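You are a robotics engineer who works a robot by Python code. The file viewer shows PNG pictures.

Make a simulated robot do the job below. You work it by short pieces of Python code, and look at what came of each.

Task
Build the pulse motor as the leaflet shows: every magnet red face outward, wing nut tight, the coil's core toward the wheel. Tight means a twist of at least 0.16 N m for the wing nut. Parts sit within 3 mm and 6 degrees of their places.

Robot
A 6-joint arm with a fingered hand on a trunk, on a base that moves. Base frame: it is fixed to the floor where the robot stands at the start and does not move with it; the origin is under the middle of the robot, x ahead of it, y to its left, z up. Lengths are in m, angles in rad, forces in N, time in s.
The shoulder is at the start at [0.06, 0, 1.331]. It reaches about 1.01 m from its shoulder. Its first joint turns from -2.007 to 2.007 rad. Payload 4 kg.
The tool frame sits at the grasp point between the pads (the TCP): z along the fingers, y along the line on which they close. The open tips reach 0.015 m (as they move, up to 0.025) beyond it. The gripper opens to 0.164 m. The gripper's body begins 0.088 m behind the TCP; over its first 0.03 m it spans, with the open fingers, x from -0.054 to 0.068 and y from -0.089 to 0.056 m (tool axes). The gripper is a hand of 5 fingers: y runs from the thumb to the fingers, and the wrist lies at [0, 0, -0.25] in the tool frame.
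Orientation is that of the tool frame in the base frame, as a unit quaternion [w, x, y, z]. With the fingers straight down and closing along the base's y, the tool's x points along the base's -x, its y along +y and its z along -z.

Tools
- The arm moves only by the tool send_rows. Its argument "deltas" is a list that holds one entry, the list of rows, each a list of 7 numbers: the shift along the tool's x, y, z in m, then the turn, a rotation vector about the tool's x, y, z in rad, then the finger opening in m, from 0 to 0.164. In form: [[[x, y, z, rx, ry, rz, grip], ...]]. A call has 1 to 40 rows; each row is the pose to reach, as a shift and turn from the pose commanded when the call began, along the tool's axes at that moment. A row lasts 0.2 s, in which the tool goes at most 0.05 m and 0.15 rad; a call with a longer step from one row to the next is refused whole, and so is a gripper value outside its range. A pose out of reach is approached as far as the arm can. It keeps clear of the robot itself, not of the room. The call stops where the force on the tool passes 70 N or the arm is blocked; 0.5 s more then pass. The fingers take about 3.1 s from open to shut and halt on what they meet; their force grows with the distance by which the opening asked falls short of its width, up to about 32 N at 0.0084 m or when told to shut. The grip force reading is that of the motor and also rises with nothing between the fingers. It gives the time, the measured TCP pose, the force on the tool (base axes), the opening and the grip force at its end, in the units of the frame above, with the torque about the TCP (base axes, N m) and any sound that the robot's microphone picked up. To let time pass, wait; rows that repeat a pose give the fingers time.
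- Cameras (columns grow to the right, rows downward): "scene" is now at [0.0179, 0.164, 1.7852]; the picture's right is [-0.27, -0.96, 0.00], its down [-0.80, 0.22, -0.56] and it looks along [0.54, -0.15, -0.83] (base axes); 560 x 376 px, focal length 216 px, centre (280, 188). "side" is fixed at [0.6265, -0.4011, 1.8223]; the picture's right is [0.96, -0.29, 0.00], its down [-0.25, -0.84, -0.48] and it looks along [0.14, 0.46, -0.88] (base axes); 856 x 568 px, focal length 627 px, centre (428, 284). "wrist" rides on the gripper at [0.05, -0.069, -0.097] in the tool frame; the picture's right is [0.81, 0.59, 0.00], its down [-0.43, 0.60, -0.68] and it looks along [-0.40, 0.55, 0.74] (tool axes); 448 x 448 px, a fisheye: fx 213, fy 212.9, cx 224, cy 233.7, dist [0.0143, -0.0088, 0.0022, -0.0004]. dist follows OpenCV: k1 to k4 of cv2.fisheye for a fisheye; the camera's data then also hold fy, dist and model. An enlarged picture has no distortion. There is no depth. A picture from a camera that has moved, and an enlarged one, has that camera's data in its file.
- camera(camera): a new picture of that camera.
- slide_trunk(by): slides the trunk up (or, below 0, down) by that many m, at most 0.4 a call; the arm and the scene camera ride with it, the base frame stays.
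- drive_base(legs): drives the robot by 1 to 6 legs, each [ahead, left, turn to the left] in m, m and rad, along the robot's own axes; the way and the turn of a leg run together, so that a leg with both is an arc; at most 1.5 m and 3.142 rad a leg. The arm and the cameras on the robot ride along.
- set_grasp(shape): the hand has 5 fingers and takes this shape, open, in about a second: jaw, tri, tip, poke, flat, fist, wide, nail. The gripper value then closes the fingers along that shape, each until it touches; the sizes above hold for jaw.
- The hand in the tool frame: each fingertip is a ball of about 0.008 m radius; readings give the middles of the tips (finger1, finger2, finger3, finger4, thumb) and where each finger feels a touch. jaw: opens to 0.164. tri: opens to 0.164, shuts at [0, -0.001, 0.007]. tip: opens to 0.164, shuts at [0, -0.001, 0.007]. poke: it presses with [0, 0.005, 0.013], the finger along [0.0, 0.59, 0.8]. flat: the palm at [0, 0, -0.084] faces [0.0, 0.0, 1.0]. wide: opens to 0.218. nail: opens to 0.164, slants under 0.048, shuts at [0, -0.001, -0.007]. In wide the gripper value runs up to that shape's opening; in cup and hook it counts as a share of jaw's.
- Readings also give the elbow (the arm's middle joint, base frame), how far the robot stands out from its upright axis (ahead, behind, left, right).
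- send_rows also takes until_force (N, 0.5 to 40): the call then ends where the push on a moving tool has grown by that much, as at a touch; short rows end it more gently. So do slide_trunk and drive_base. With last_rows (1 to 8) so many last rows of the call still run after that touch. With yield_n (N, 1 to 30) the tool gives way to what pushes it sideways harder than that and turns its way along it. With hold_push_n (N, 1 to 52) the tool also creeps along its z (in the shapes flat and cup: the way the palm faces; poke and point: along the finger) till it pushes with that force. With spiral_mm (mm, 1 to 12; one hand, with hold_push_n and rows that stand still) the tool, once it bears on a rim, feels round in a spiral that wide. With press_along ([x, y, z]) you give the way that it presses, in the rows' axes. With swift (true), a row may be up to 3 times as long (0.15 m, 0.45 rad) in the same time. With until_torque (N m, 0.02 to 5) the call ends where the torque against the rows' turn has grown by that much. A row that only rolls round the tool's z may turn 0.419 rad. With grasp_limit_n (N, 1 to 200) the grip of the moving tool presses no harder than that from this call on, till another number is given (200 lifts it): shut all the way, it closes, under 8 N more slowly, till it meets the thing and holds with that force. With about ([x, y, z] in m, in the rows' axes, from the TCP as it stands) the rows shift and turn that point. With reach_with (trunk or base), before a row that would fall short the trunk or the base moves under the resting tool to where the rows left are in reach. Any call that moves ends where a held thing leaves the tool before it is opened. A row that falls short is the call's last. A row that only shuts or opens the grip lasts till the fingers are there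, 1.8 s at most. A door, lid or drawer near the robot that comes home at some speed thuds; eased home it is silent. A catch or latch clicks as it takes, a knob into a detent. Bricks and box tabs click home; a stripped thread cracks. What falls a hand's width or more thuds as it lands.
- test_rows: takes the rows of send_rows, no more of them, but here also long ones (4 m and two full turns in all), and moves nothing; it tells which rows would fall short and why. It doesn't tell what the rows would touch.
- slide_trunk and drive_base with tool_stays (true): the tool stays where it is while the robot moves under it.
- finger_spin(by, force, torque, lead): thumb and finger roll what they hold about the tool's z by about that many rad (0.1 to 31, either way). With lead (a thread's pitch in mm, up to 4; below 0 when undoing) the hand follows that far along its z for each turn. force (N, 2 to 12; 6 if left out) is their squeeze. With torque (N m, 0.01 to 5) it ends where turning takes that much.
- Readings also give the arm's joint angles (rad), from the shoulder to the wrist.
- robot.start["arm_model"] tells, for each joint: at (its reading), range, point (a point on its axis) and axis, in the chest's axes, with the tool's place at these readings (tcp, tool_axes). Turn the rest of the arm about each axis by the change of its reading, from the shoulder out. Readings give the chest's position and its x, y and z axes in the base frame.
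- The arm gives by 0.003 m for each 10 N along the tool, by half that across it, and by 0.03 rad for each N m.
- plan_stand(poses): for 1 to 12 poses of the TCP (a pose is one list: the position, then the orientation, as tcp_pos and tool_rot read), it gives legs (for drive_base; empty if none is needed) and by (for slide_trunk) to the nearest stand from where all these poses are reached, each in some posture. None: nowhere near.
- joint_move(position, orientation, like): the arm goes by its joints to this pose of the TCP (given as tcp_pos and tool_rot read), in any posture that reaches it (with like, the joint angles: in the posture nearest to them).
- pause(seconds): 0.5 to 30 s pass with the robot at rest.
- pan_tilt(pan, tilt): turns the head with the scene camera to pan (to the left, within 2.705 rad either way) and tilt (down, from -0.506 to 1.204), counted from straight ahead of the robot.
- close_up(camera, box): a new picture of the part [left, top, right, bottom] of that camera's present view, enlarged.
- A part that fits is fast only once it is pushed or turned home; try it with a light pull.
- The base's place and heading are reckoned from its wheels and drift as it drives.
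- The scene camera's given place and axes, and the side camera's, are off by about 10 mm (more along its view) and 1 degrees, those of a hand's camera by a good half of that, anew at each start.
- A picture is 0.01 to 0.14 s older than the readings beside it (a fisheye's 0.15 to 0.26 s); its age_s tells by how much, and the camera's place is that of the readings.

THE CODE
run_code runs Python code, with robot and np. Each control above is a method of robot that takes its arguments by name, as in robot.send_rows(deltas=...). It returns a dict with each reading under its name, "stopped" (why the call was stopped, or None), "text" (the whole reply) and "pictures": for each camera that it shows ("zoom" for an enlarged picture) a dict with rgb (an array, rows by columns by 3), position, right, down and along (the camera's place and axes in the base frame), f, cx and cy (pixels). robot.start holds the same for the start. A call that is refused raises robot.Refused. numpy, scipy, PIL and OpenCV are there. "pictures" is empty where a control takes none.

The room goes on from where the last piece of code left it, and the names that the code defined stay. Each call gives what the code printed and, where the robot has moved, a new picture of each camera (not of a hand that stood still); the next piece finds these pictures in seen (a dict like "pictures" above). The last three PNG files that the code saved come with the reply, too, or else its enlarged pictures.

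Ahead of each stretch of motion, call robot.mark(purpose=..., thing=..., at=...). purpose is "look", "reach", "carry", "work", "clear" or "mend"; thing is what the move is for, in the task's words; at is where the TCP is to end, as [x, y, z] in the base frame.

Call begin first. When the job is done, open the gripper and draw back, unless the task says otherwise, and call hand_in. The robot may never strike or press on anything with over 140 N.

Request:
begin()

```text
The code runs in /workdir/runs/start0.
time: 0.0
tcp_pos: [0.407, -0.2837, 1.122]
tool_rot: [-0.001, -0.001, 1.0, 0.0]
ft_force: [0.1, -0.5, 0.8]
ft_torque: [0.02, -0.02, 0.01]
gripper_width: 0.1639
finger_force: 0.1
shape: jaw
fingertips: [[0.0852, -0.028, 0.0071], [0.0531, 0.0728, 0.0073], [-0.0533, 0.0726, 0.0075], [-0.0854, -0.0269, 0.0078], [-0.0003, -0.0902, 0.0071]]
joint angles: [0.688, 0.333, 0.0, 2.087, 0.0, 0.721, -2.258]
elbow: [0.1754, -0.0952, 1.6501]
trunk travel left (down, up): [-0.859, 0.131]
robot x, y, heading: [0.0004, 0.0033, 0.002]
stands out: [0.504, 0.308, 0.308, 0.383]
chest position: [0.0011, 0.0, 1.3303]
chest axes: [[1.0, 0.0, -0.0009], [0.0, 1.0, 0.0002], [0.0009, -0.0002, 1.0]]
head pan, tilt: [-0.271, 0.981]
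at 0 s; pictures: scene, wrist, side
```

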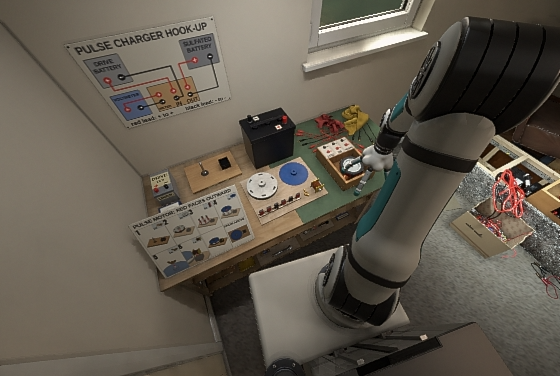

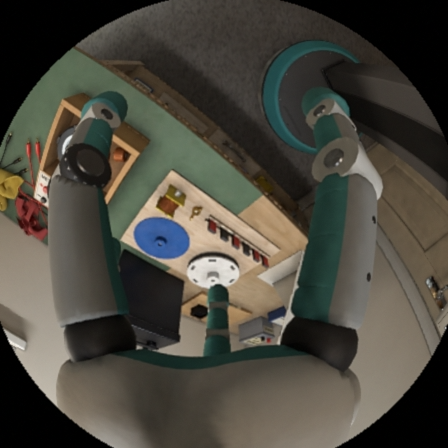

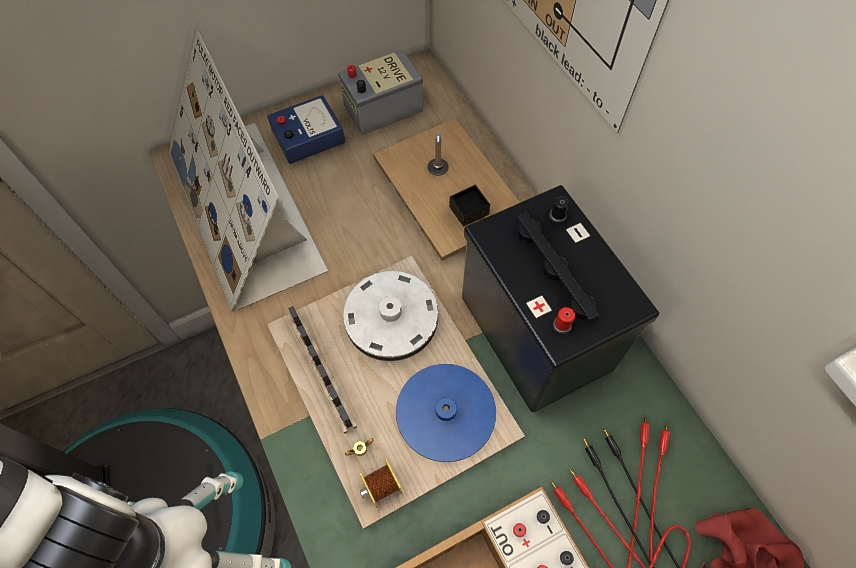

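```python
print(robot.start.keys())
for k,v in robot.start.items():
    if k not in('pictures','text'): print(k,v)
for c,p in robot.start['pictures'].items():
    print(c,{k:v for k,v in p.items() if k!='rgb'})
r=robot.close_up(camera='scene',box=[125,180,265,285])
print(r['text'])
print({k:v for k,v in r['pictures']['zoom'].items() if k!='rgb'}, r['pictures']['zoom']['rgb'].shape)
```

```text
dict_keys(['stopped', 'text', 'time', 'tcp_pos', 'tool_rot', 'ft_force', 'ft_torque', 'gripper_width', 'finger_force', 'shape', 'fingertips', 'joint angles', 'elbow', 'trunk travel left (down, up)', 'robot x, y, heading', 'stands out', 'chest position', 'chest axes', 'head pan, tilt', 'pictures', 'arm_model'])
stopped None
time 0.0
tcp_pos [0.407, -0.2837, 1.122]
tool_rot [-0.001, -0.001, 1.0, 0.0]
ft_force [0.1, -0.5, 0.8]
ft_torque [0.02, -0.02, 0.01]
gripper_width 0.1639
finger_force 0.1
shape jaw
fingertips [[0.0852, -0.028, 0.0071], [0.0531, 0.0728, 0.0073], [-0.0533, 0.0726, 0.0075], [-0.0854, -0.0269, 0.0078], [-0.0003, -0.0902, 0.0071]]
joint angles [0.688, 0.333, 0.0, 2.087, 0.0, 0.721, -2.258]
elbow [0.1754, -0.0952, 1.6501]
trunk travel left (down, up) [-0.859, 0.131]
robot x, y, heading [0.0004, 0.0033, 0.002]
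stands out [0.504, 0.308, 0.308, 0.383]
chest position [0.0011, 0.0, 1.3303]
chest axes [[1.0, 0.0, -0.0009], [0.0, 1.0, 0.0002], [0.0009, -0.0002, 1.0]]
head pan, tilt [-0.271, 0.981]
arm_model {'at': [0.68714, 0.33353, 0.0, 2.08776, -0.00017, 0.72012, -2.25776], 'range': [[-1.95477, 1.95477], [-0.31416, 2.70526], [0.0, 0.0], [0.03491, 2.56563], [-2.86234, 2.86234], [-1.41372, 1.41372], [-3.00197, 3.00197]], 'point': [[0.0589, 0.0002, -0.0996], [0.0588, 0.0002, 0.0004], [0.0855, -0.0217, 0.1004], [0.1763, -0.0963, 0.3211], [0.2649, -0.169, 0.2496], [0.4053, -0.2841, 0.0431], [0.4053, -0.2841, -0.0269]], 'axis': [[0.0009, -0.0002, -1.0], [0.6343, 0.7731, 0.0004], [0.0, 0.0, 0.0], [0.6343, 0.7731, 0.0004], [0.5105, -0.4185, -0.7511], [0.6342, 0.7732, 0.0003], [0.0009, -0.0003, -1.0]], 'slides': [False, False, False, False, False, False, False], 'tcp': [0.4055, -0.2841, -0.2069], 'tool_axes': [[-1.0, 0.0, -0.0009], [0.0, 1.0, -0.0003], [0.0009, -0.0003, -1.0]]}
scene {'position': array([0.0179, 0.164 , 1.7852]), 'right': array([-2.671e-01, -9.637e-01,  1.000e-04]), 'down': array([-0.801 ,  0.222 , -0.5559]), 'along': array([ 0.5357, -0.1485, -0.8312]), 'f': 216.5, 'cx': 280.0, 'cy': 188.0, 'age_s': 0.085}
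wrist {'position': array([ 0.3575, -0.3528,  1.2188]), 'right': array([-8.090e-01,  5.878e-01,  4.000e-04]), 'down': array([0.4332, 0.5957, 0.6763]), 'along': array([ 0.3973,  0.5474, -0.7366]), 'f': 213.0, 'cx': 224.0, 'cy': 233.7, 'fy': 212.9, 'dist': array([ 0.0143, -0.0088,  0.0022, -0.0004]), 'model': 'fisheye', 'age_s': 0.153}
side {'position': array([ 0.6265, -0.4011,  1.8223]), 'right': array([ 0.9585, -0.2852,  0.    ]), 'down': array([-0.2498, -0.8395, -0.4826]), 'along': array([ 0.1376,  0.4625, -0.8759]), 'f': 626.7, 'cx': 428.0, 'cy': 284.0, 'age_s': 0.094}
3.58 times; it has an f, cx and cy of its own
{'position': array([0.0179, 0.164 , 1.7852]), 'right': array([-2.671e-01, -9.637e-01,  1.000e-04]), 'down': array([-0.801 ,  0.222 , -0.5559]), 'along': array([ 0.5357, -0.1485, -0.8312]), 'f': 775.3, 'cx': 584.4, 'cy': 28.6, 'age_s': 0.085} (376, 560, 3)
at 0 s; pictures: 002_zoom.png
```

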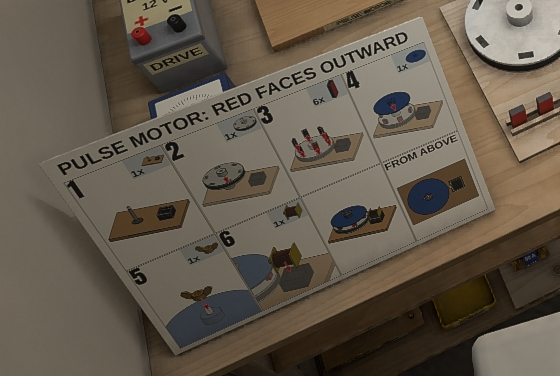

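```python
from PIL import Image
import cv2
def zoom(cam,box,name=None,scale=1):
    r=robot.close_up(camera=cam,box=box)
    p=r['pictures']['zoom']
    if name:
        im=Image.fromarray(p['rgb'])
        if scale!=1: im=im.resize((int(im.width*scale),int(im.height*scale)),Image.LANCZOS)
        im.save(name)
    return p
zoom('scene',[135,205,205,252],'a.png',2)
zoom('scene',[185,185,255,232],'b.png',2)
zoom('scene',[150,232,220,279],'c.png',2)
```

```text
at 0 s; pictures: a.png, b.png, c.png
```

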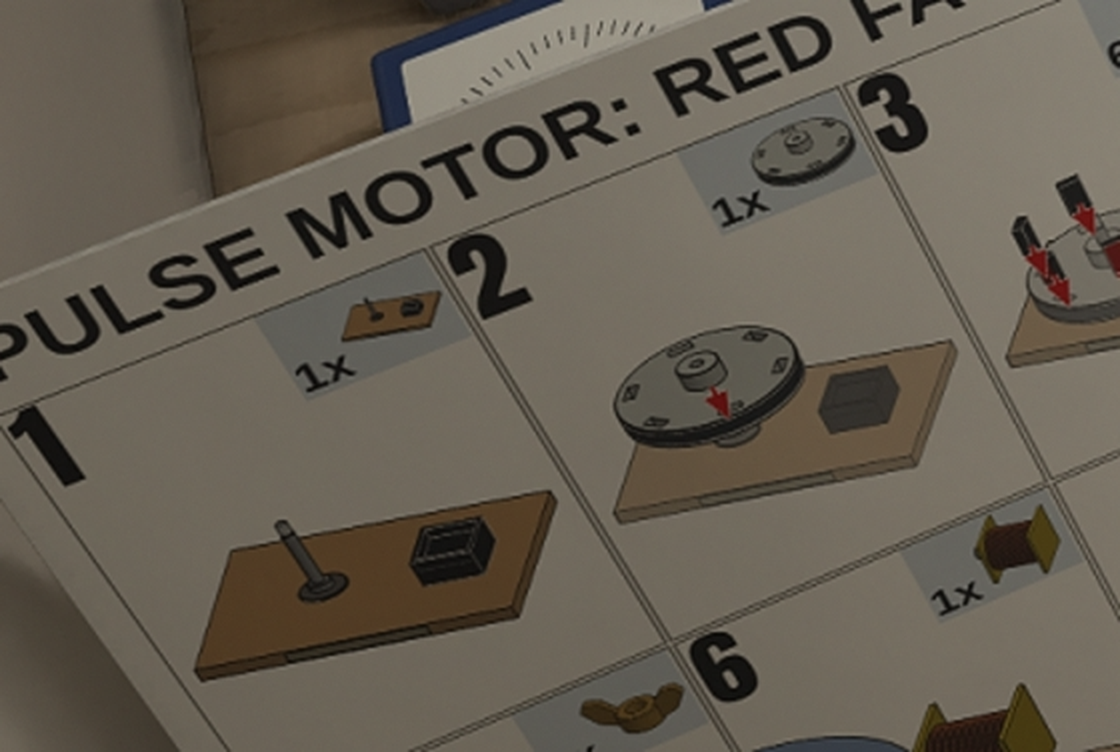

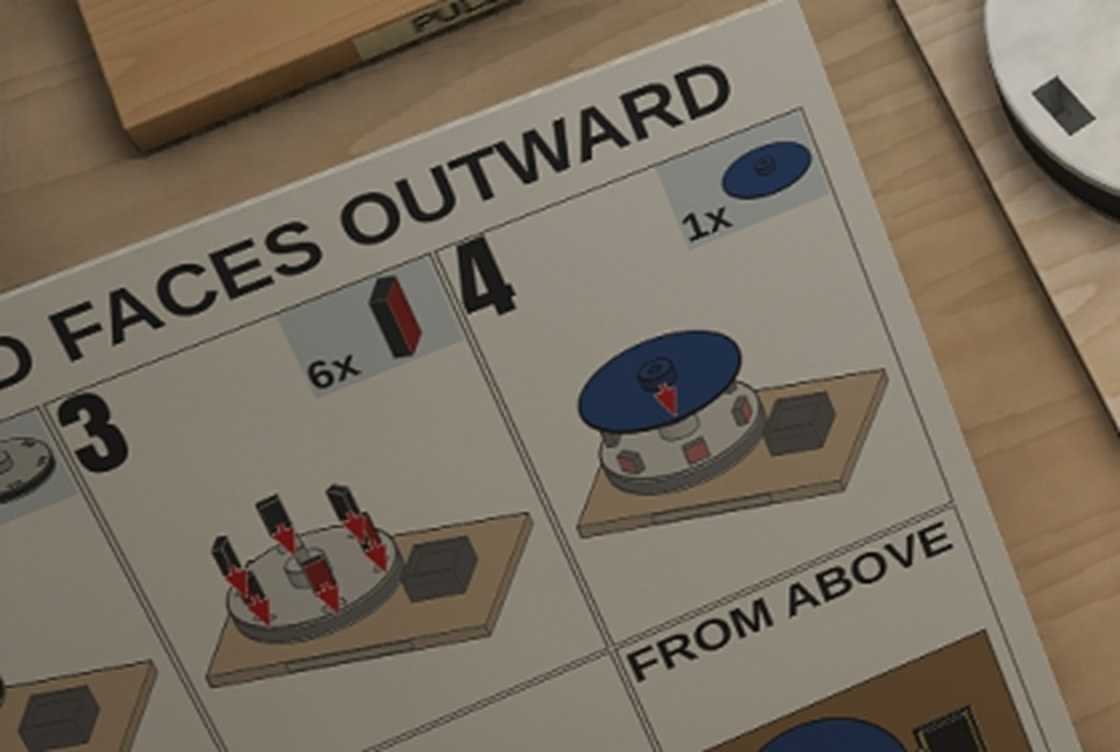

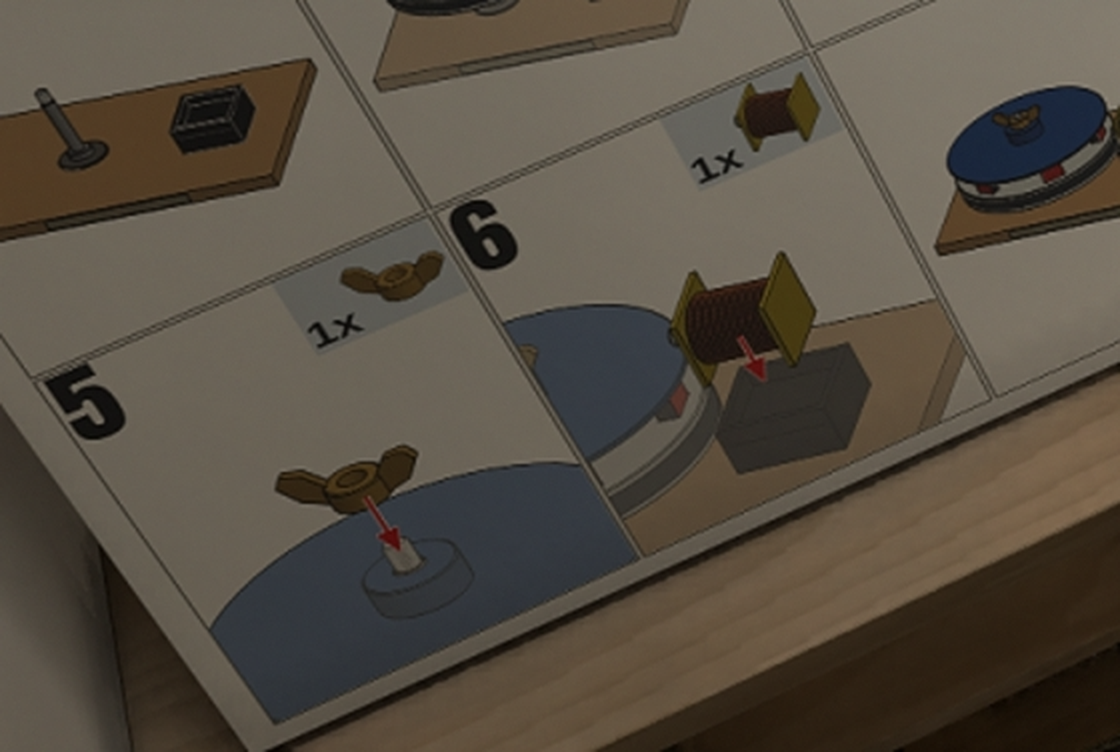

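```python
zoom('scene',[198,215,258,255],'a.png',2)
zoom('scene',[235,150,335,225],'b.png',2)
zoom('side',[260,240,540,540],'c.png',1.5)
```

```text
at 0 s; pictures: a.png, b.png, c.png
```

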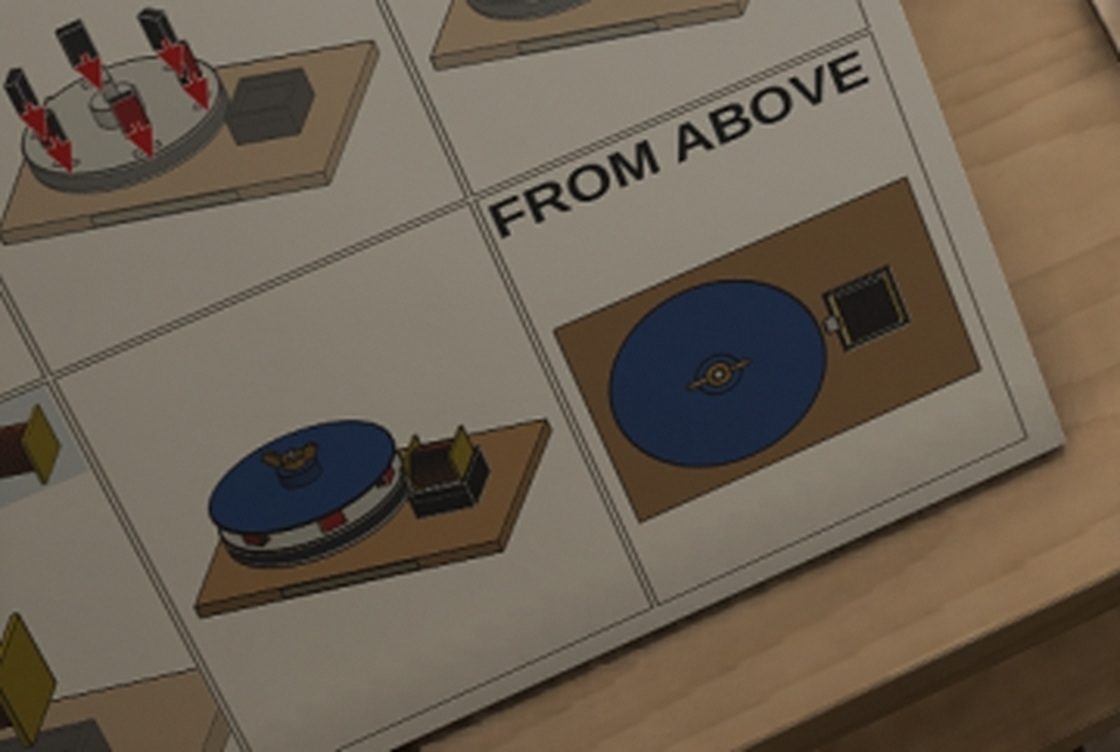

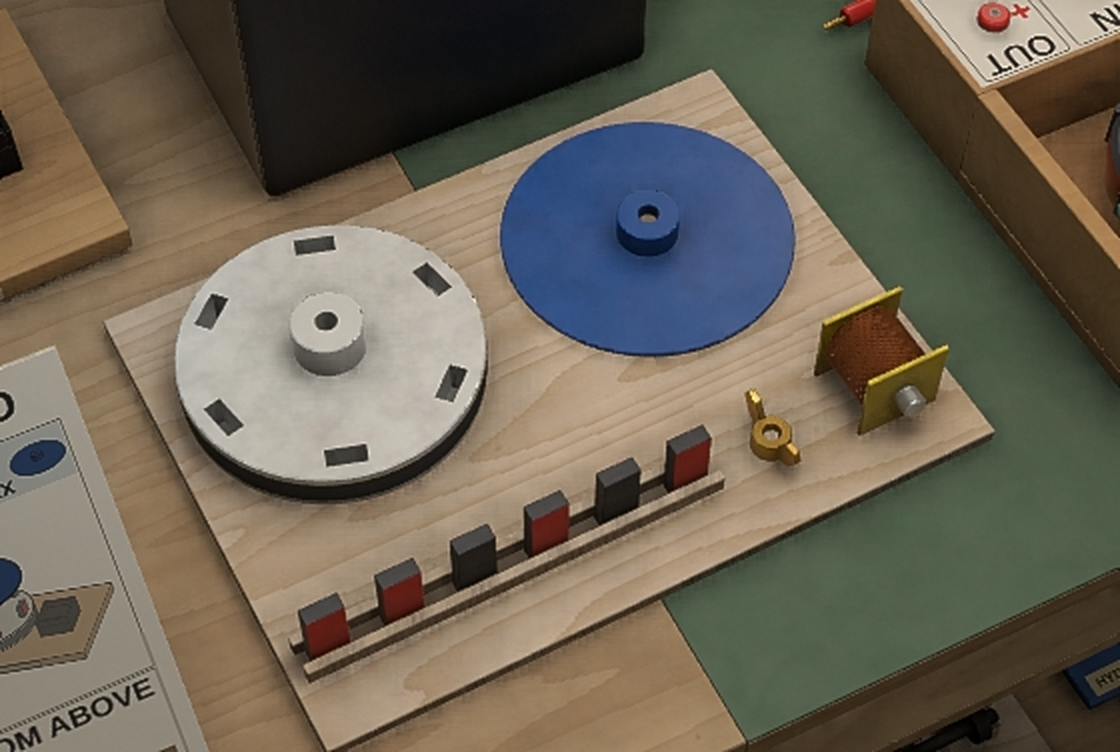

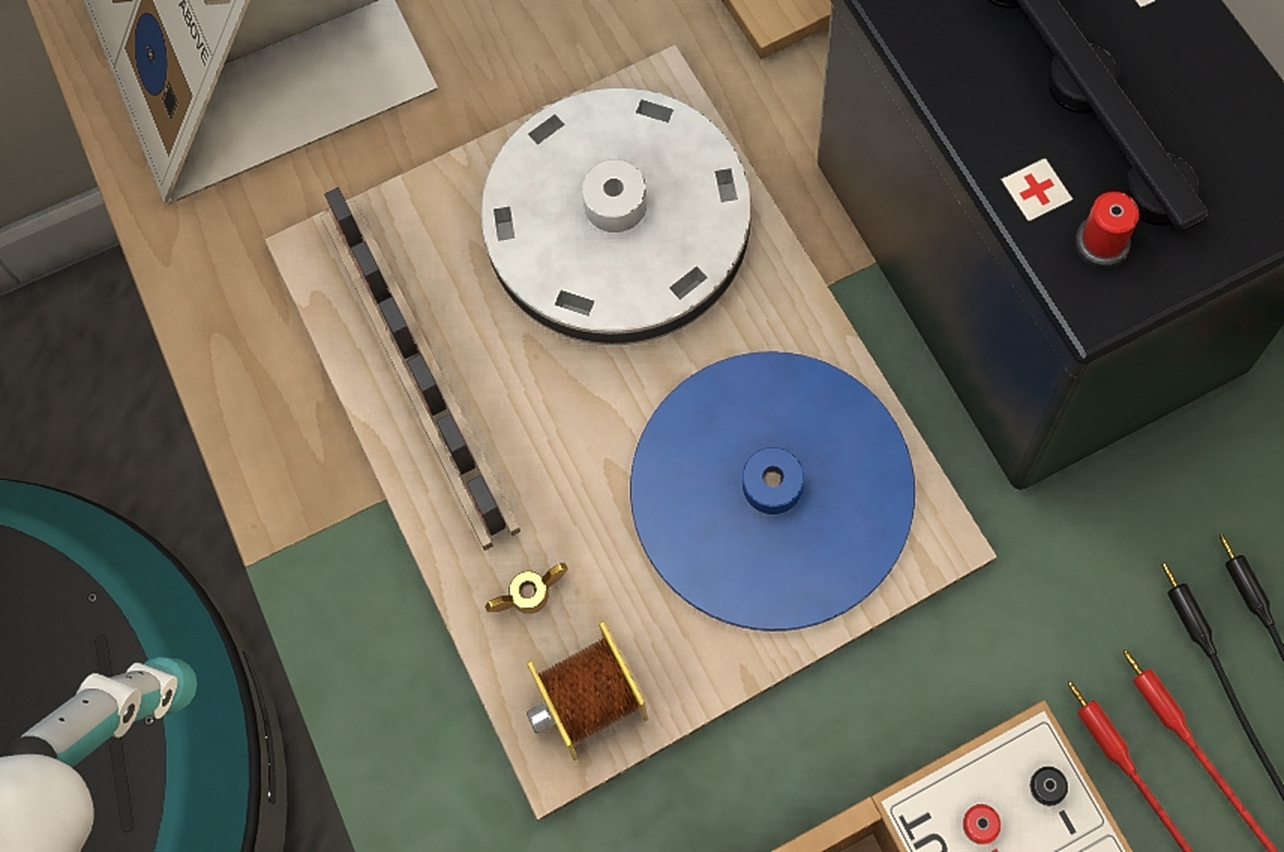

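```python
Z={}
Z['s_base']=zoom('side',[370,112,570,262],'a.png',1.5)
Z['c_base']=zoom('scene',[175,145,250,197],'b.png',2)
Z['c_base_b']=zoom('side',[405,120,505,230],'c.png',1.5)
for k,p in Z.items(): print(k,p['f'],p['cx'],p['cy'],p['rgb'].shape)
```

```text
s_base 2373.1 269.0 651.3 (568, 856, 3)
c_base 1565.5 768.1 310.9 (376, 560, 3)
c_base_b 3236.1 288.6 846.8 (568, 856, 3)
at 0 s; pictures: a.png, b.png, c.png
```

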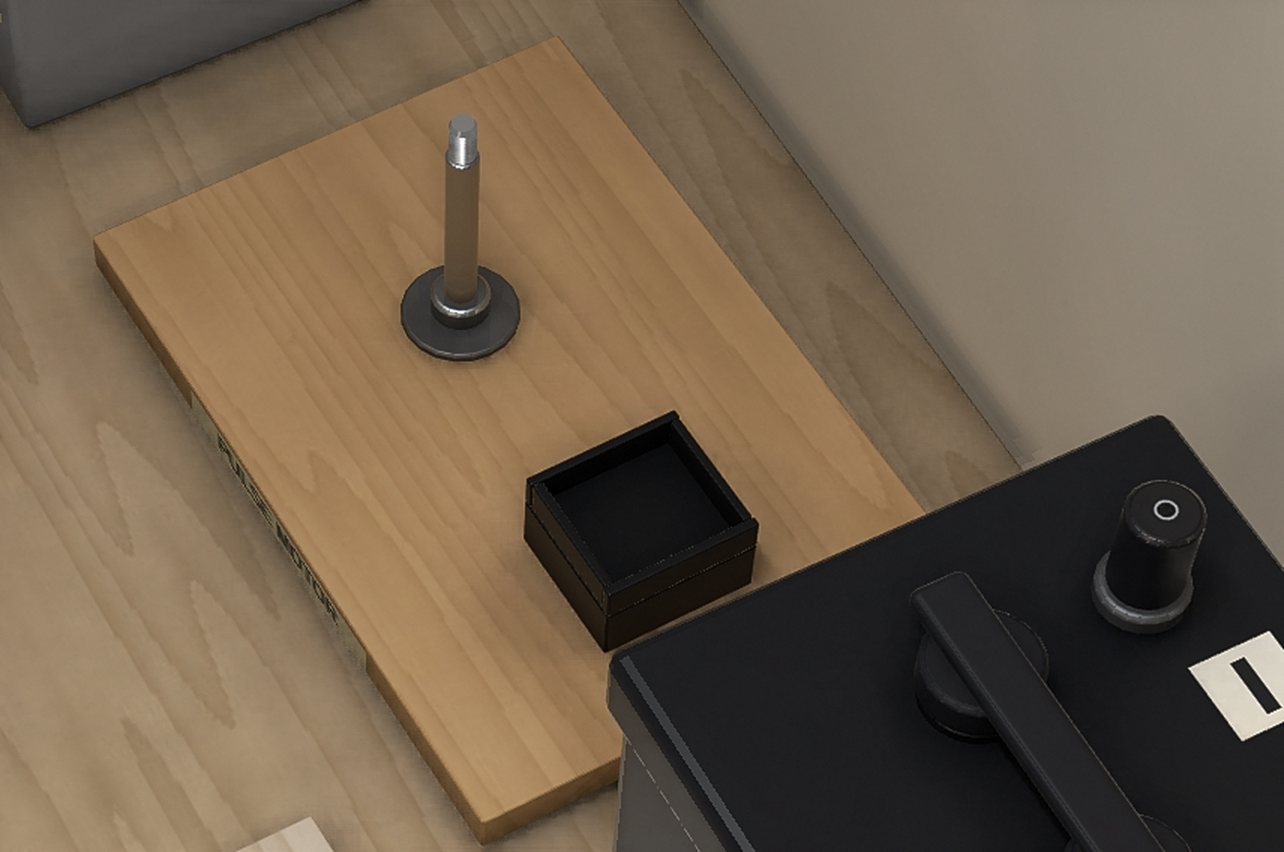

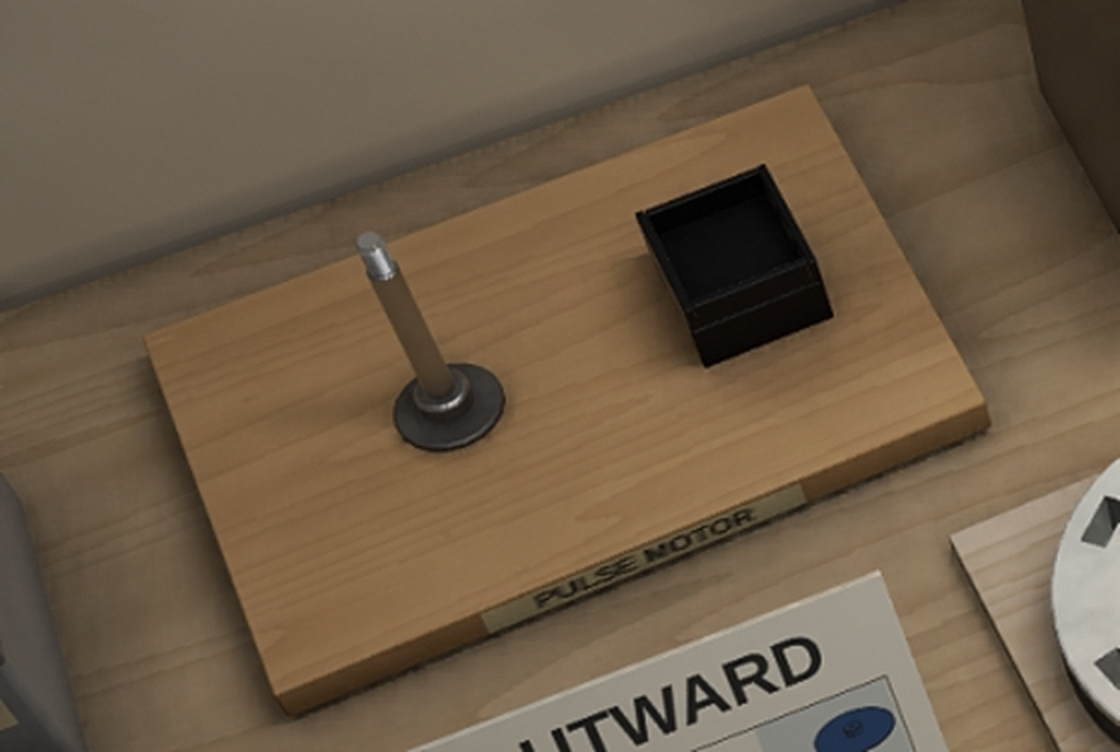

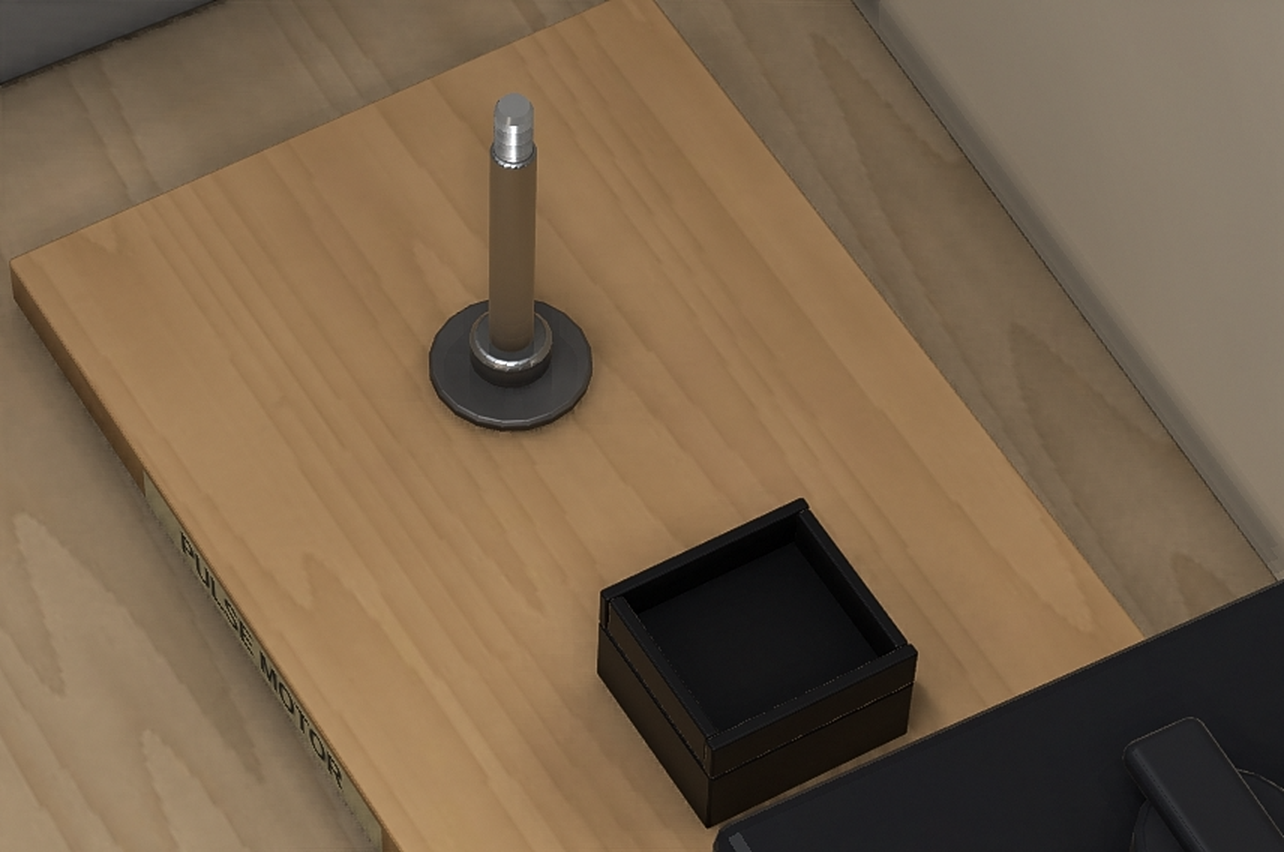

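```python
Z['s_wheel']=zoom('side',[320,263,465,365],'a.png',1.5)
Z['c_wheel']=zoom('scene',[238,163,293,208],'b.png',2)
Z['c_all']=zoom('scene',[235,150,335,225])
Z['s_all']=zoom('side',[260,240,540,540])
Z['c_mag']=zoom('scene',[252,180,327,222],'c.png',2)
for k,p in Z.items(): print(k,p['f'],p['cx'],p['cy'],p['rgb'].shape)
```

```text
s_base 2373.1 269.0 651.3 (568, 856, 3)
c_base 1565.5 768.1 310.9 (376, 560, 3)
c_base_b 3236.1 288.6 846.8 (568, 856, 3)
s_wheel 3489.9 625.7 116.9 (568, 856, 3)
c_wheel 1809.0 401.2 208.9 (376, 560, 3)
c_all 1085.4 254.9 190.5 (376, 560, 3)
s_all 1186.6 481.0 83.3 (568, 856, 3)
c_mag 1616.6 209.1 90.9 (376, 560, 3)
at 0 s; pictures: a.png, b.png, c.png
```

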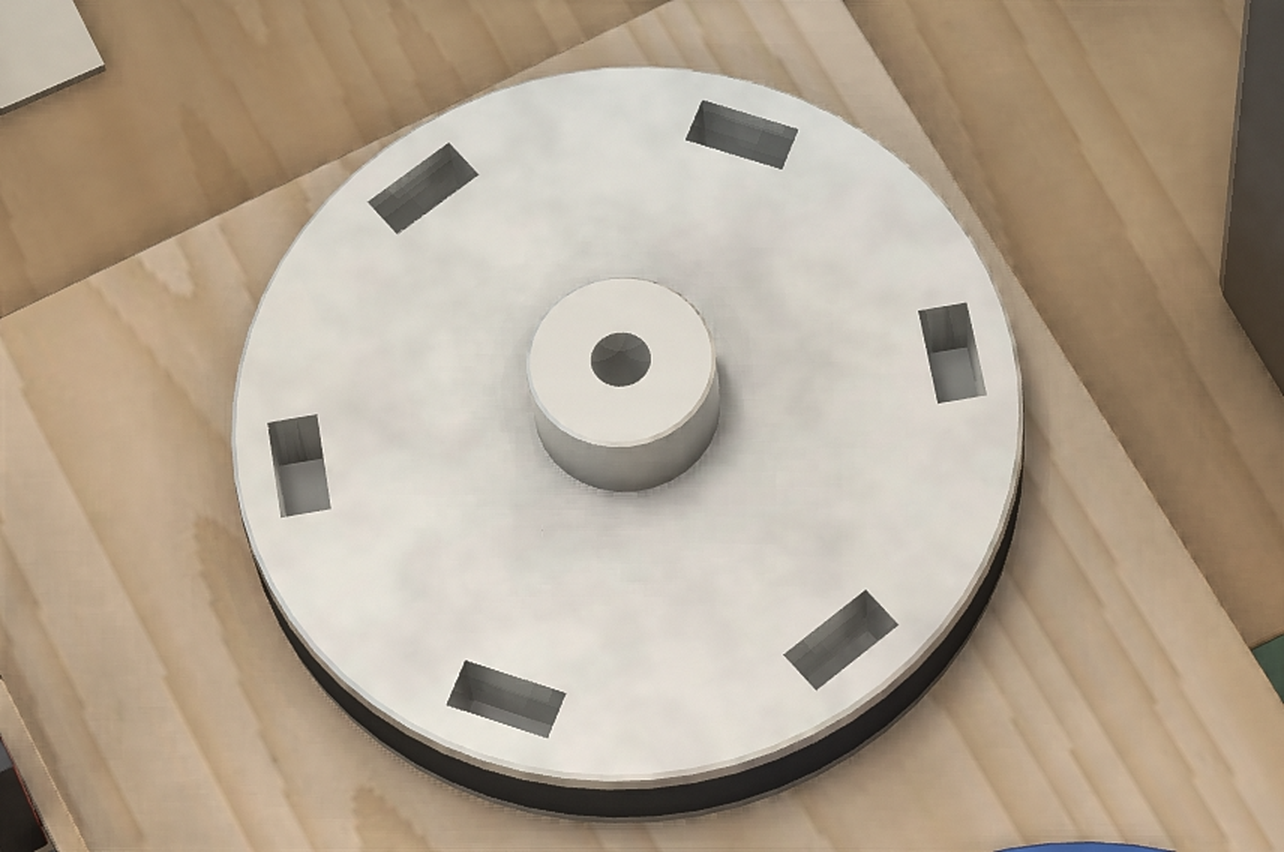

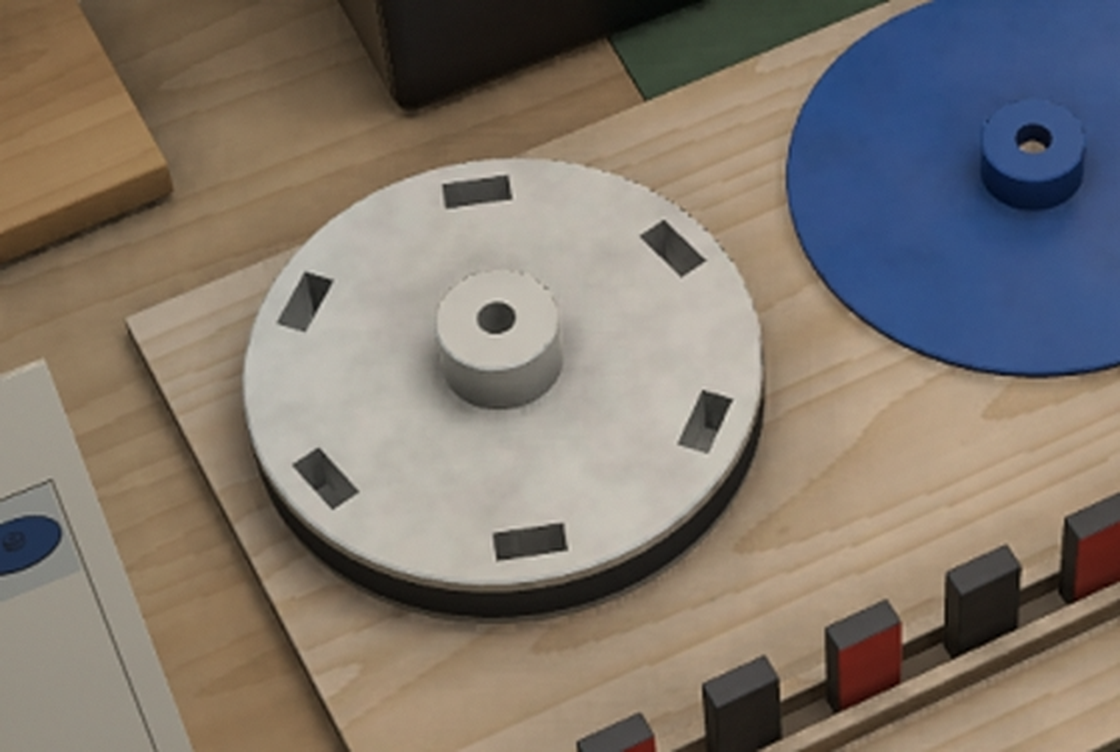

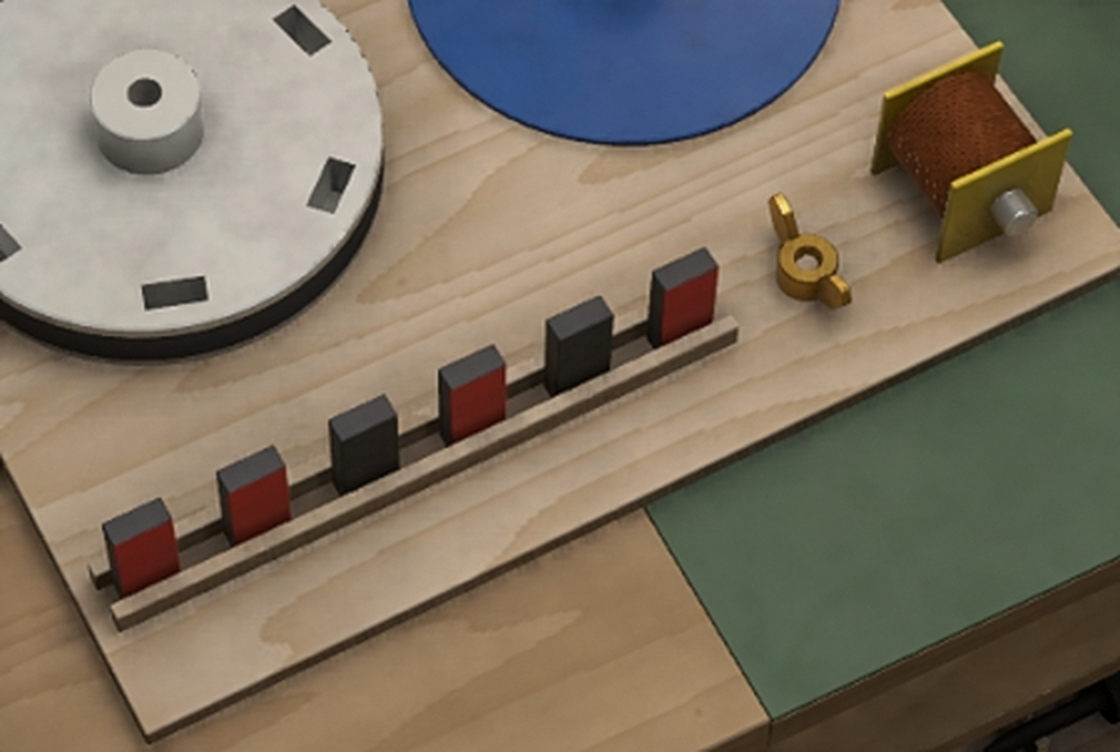

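```python
Z['s_mag']=zoom('side',[270,300,380,440],'a.png',1.5)
Z['s_nut']=zoom('side',[325,420,425,515],'b.png',1.5)
Z['w_all']=zoom('wrist',[130,170,280,320],'c.png',2.5)
for k,p in Z.items(): print(k,p['f'],p['cx'],p['cy'],p['rgb'].shape)
print({k:v for k,v in Z['w_all'].items() if k!='rgb'})
```

```text
s_base 2373.1 269.0 651.3 (568, 856, 3)
c_base 1565.5 768.1 310.9 (376, 560, 3)
c_base_b 3236.1 288.6 846.8 (568, 856, 3)
s_wheel 3489.9 625.7 116.9 (568, 856, 3)
c_wheel 1809.0 401.2 208.9 (376, 560, 3)
c_all 1085.4 254.9 190.5 (376, 560, 3)
s_all 1186.6 481.0 83.3 (568, 856, 3)
c_mag 1616.6 209.1 90.9 (376, 560, 3)
s_mag 2542.6 845.9 -64.9 (568, 856, 3)
s_nut 3747.0 744.9 -813.1 (568, 856, 3)
w_all 567.3 285.2 187.1 (448, 448, 3)
{'position': array([ 0.3575, -0.3528,  1.2188]), 'right': array([-8.090e-01,  5.878e-01,  4.000e-04]), 'down': array([0.4332, 0.5957, 0.6763]), 'along': array([ 0.3973,  0.5474, -0.7366]), 'f': 567.3, 'cx': 285.2, 'cy': 187.1, 'age_s': 0.153}
at 0 s; pictures: a.png, b.png, c.png
```

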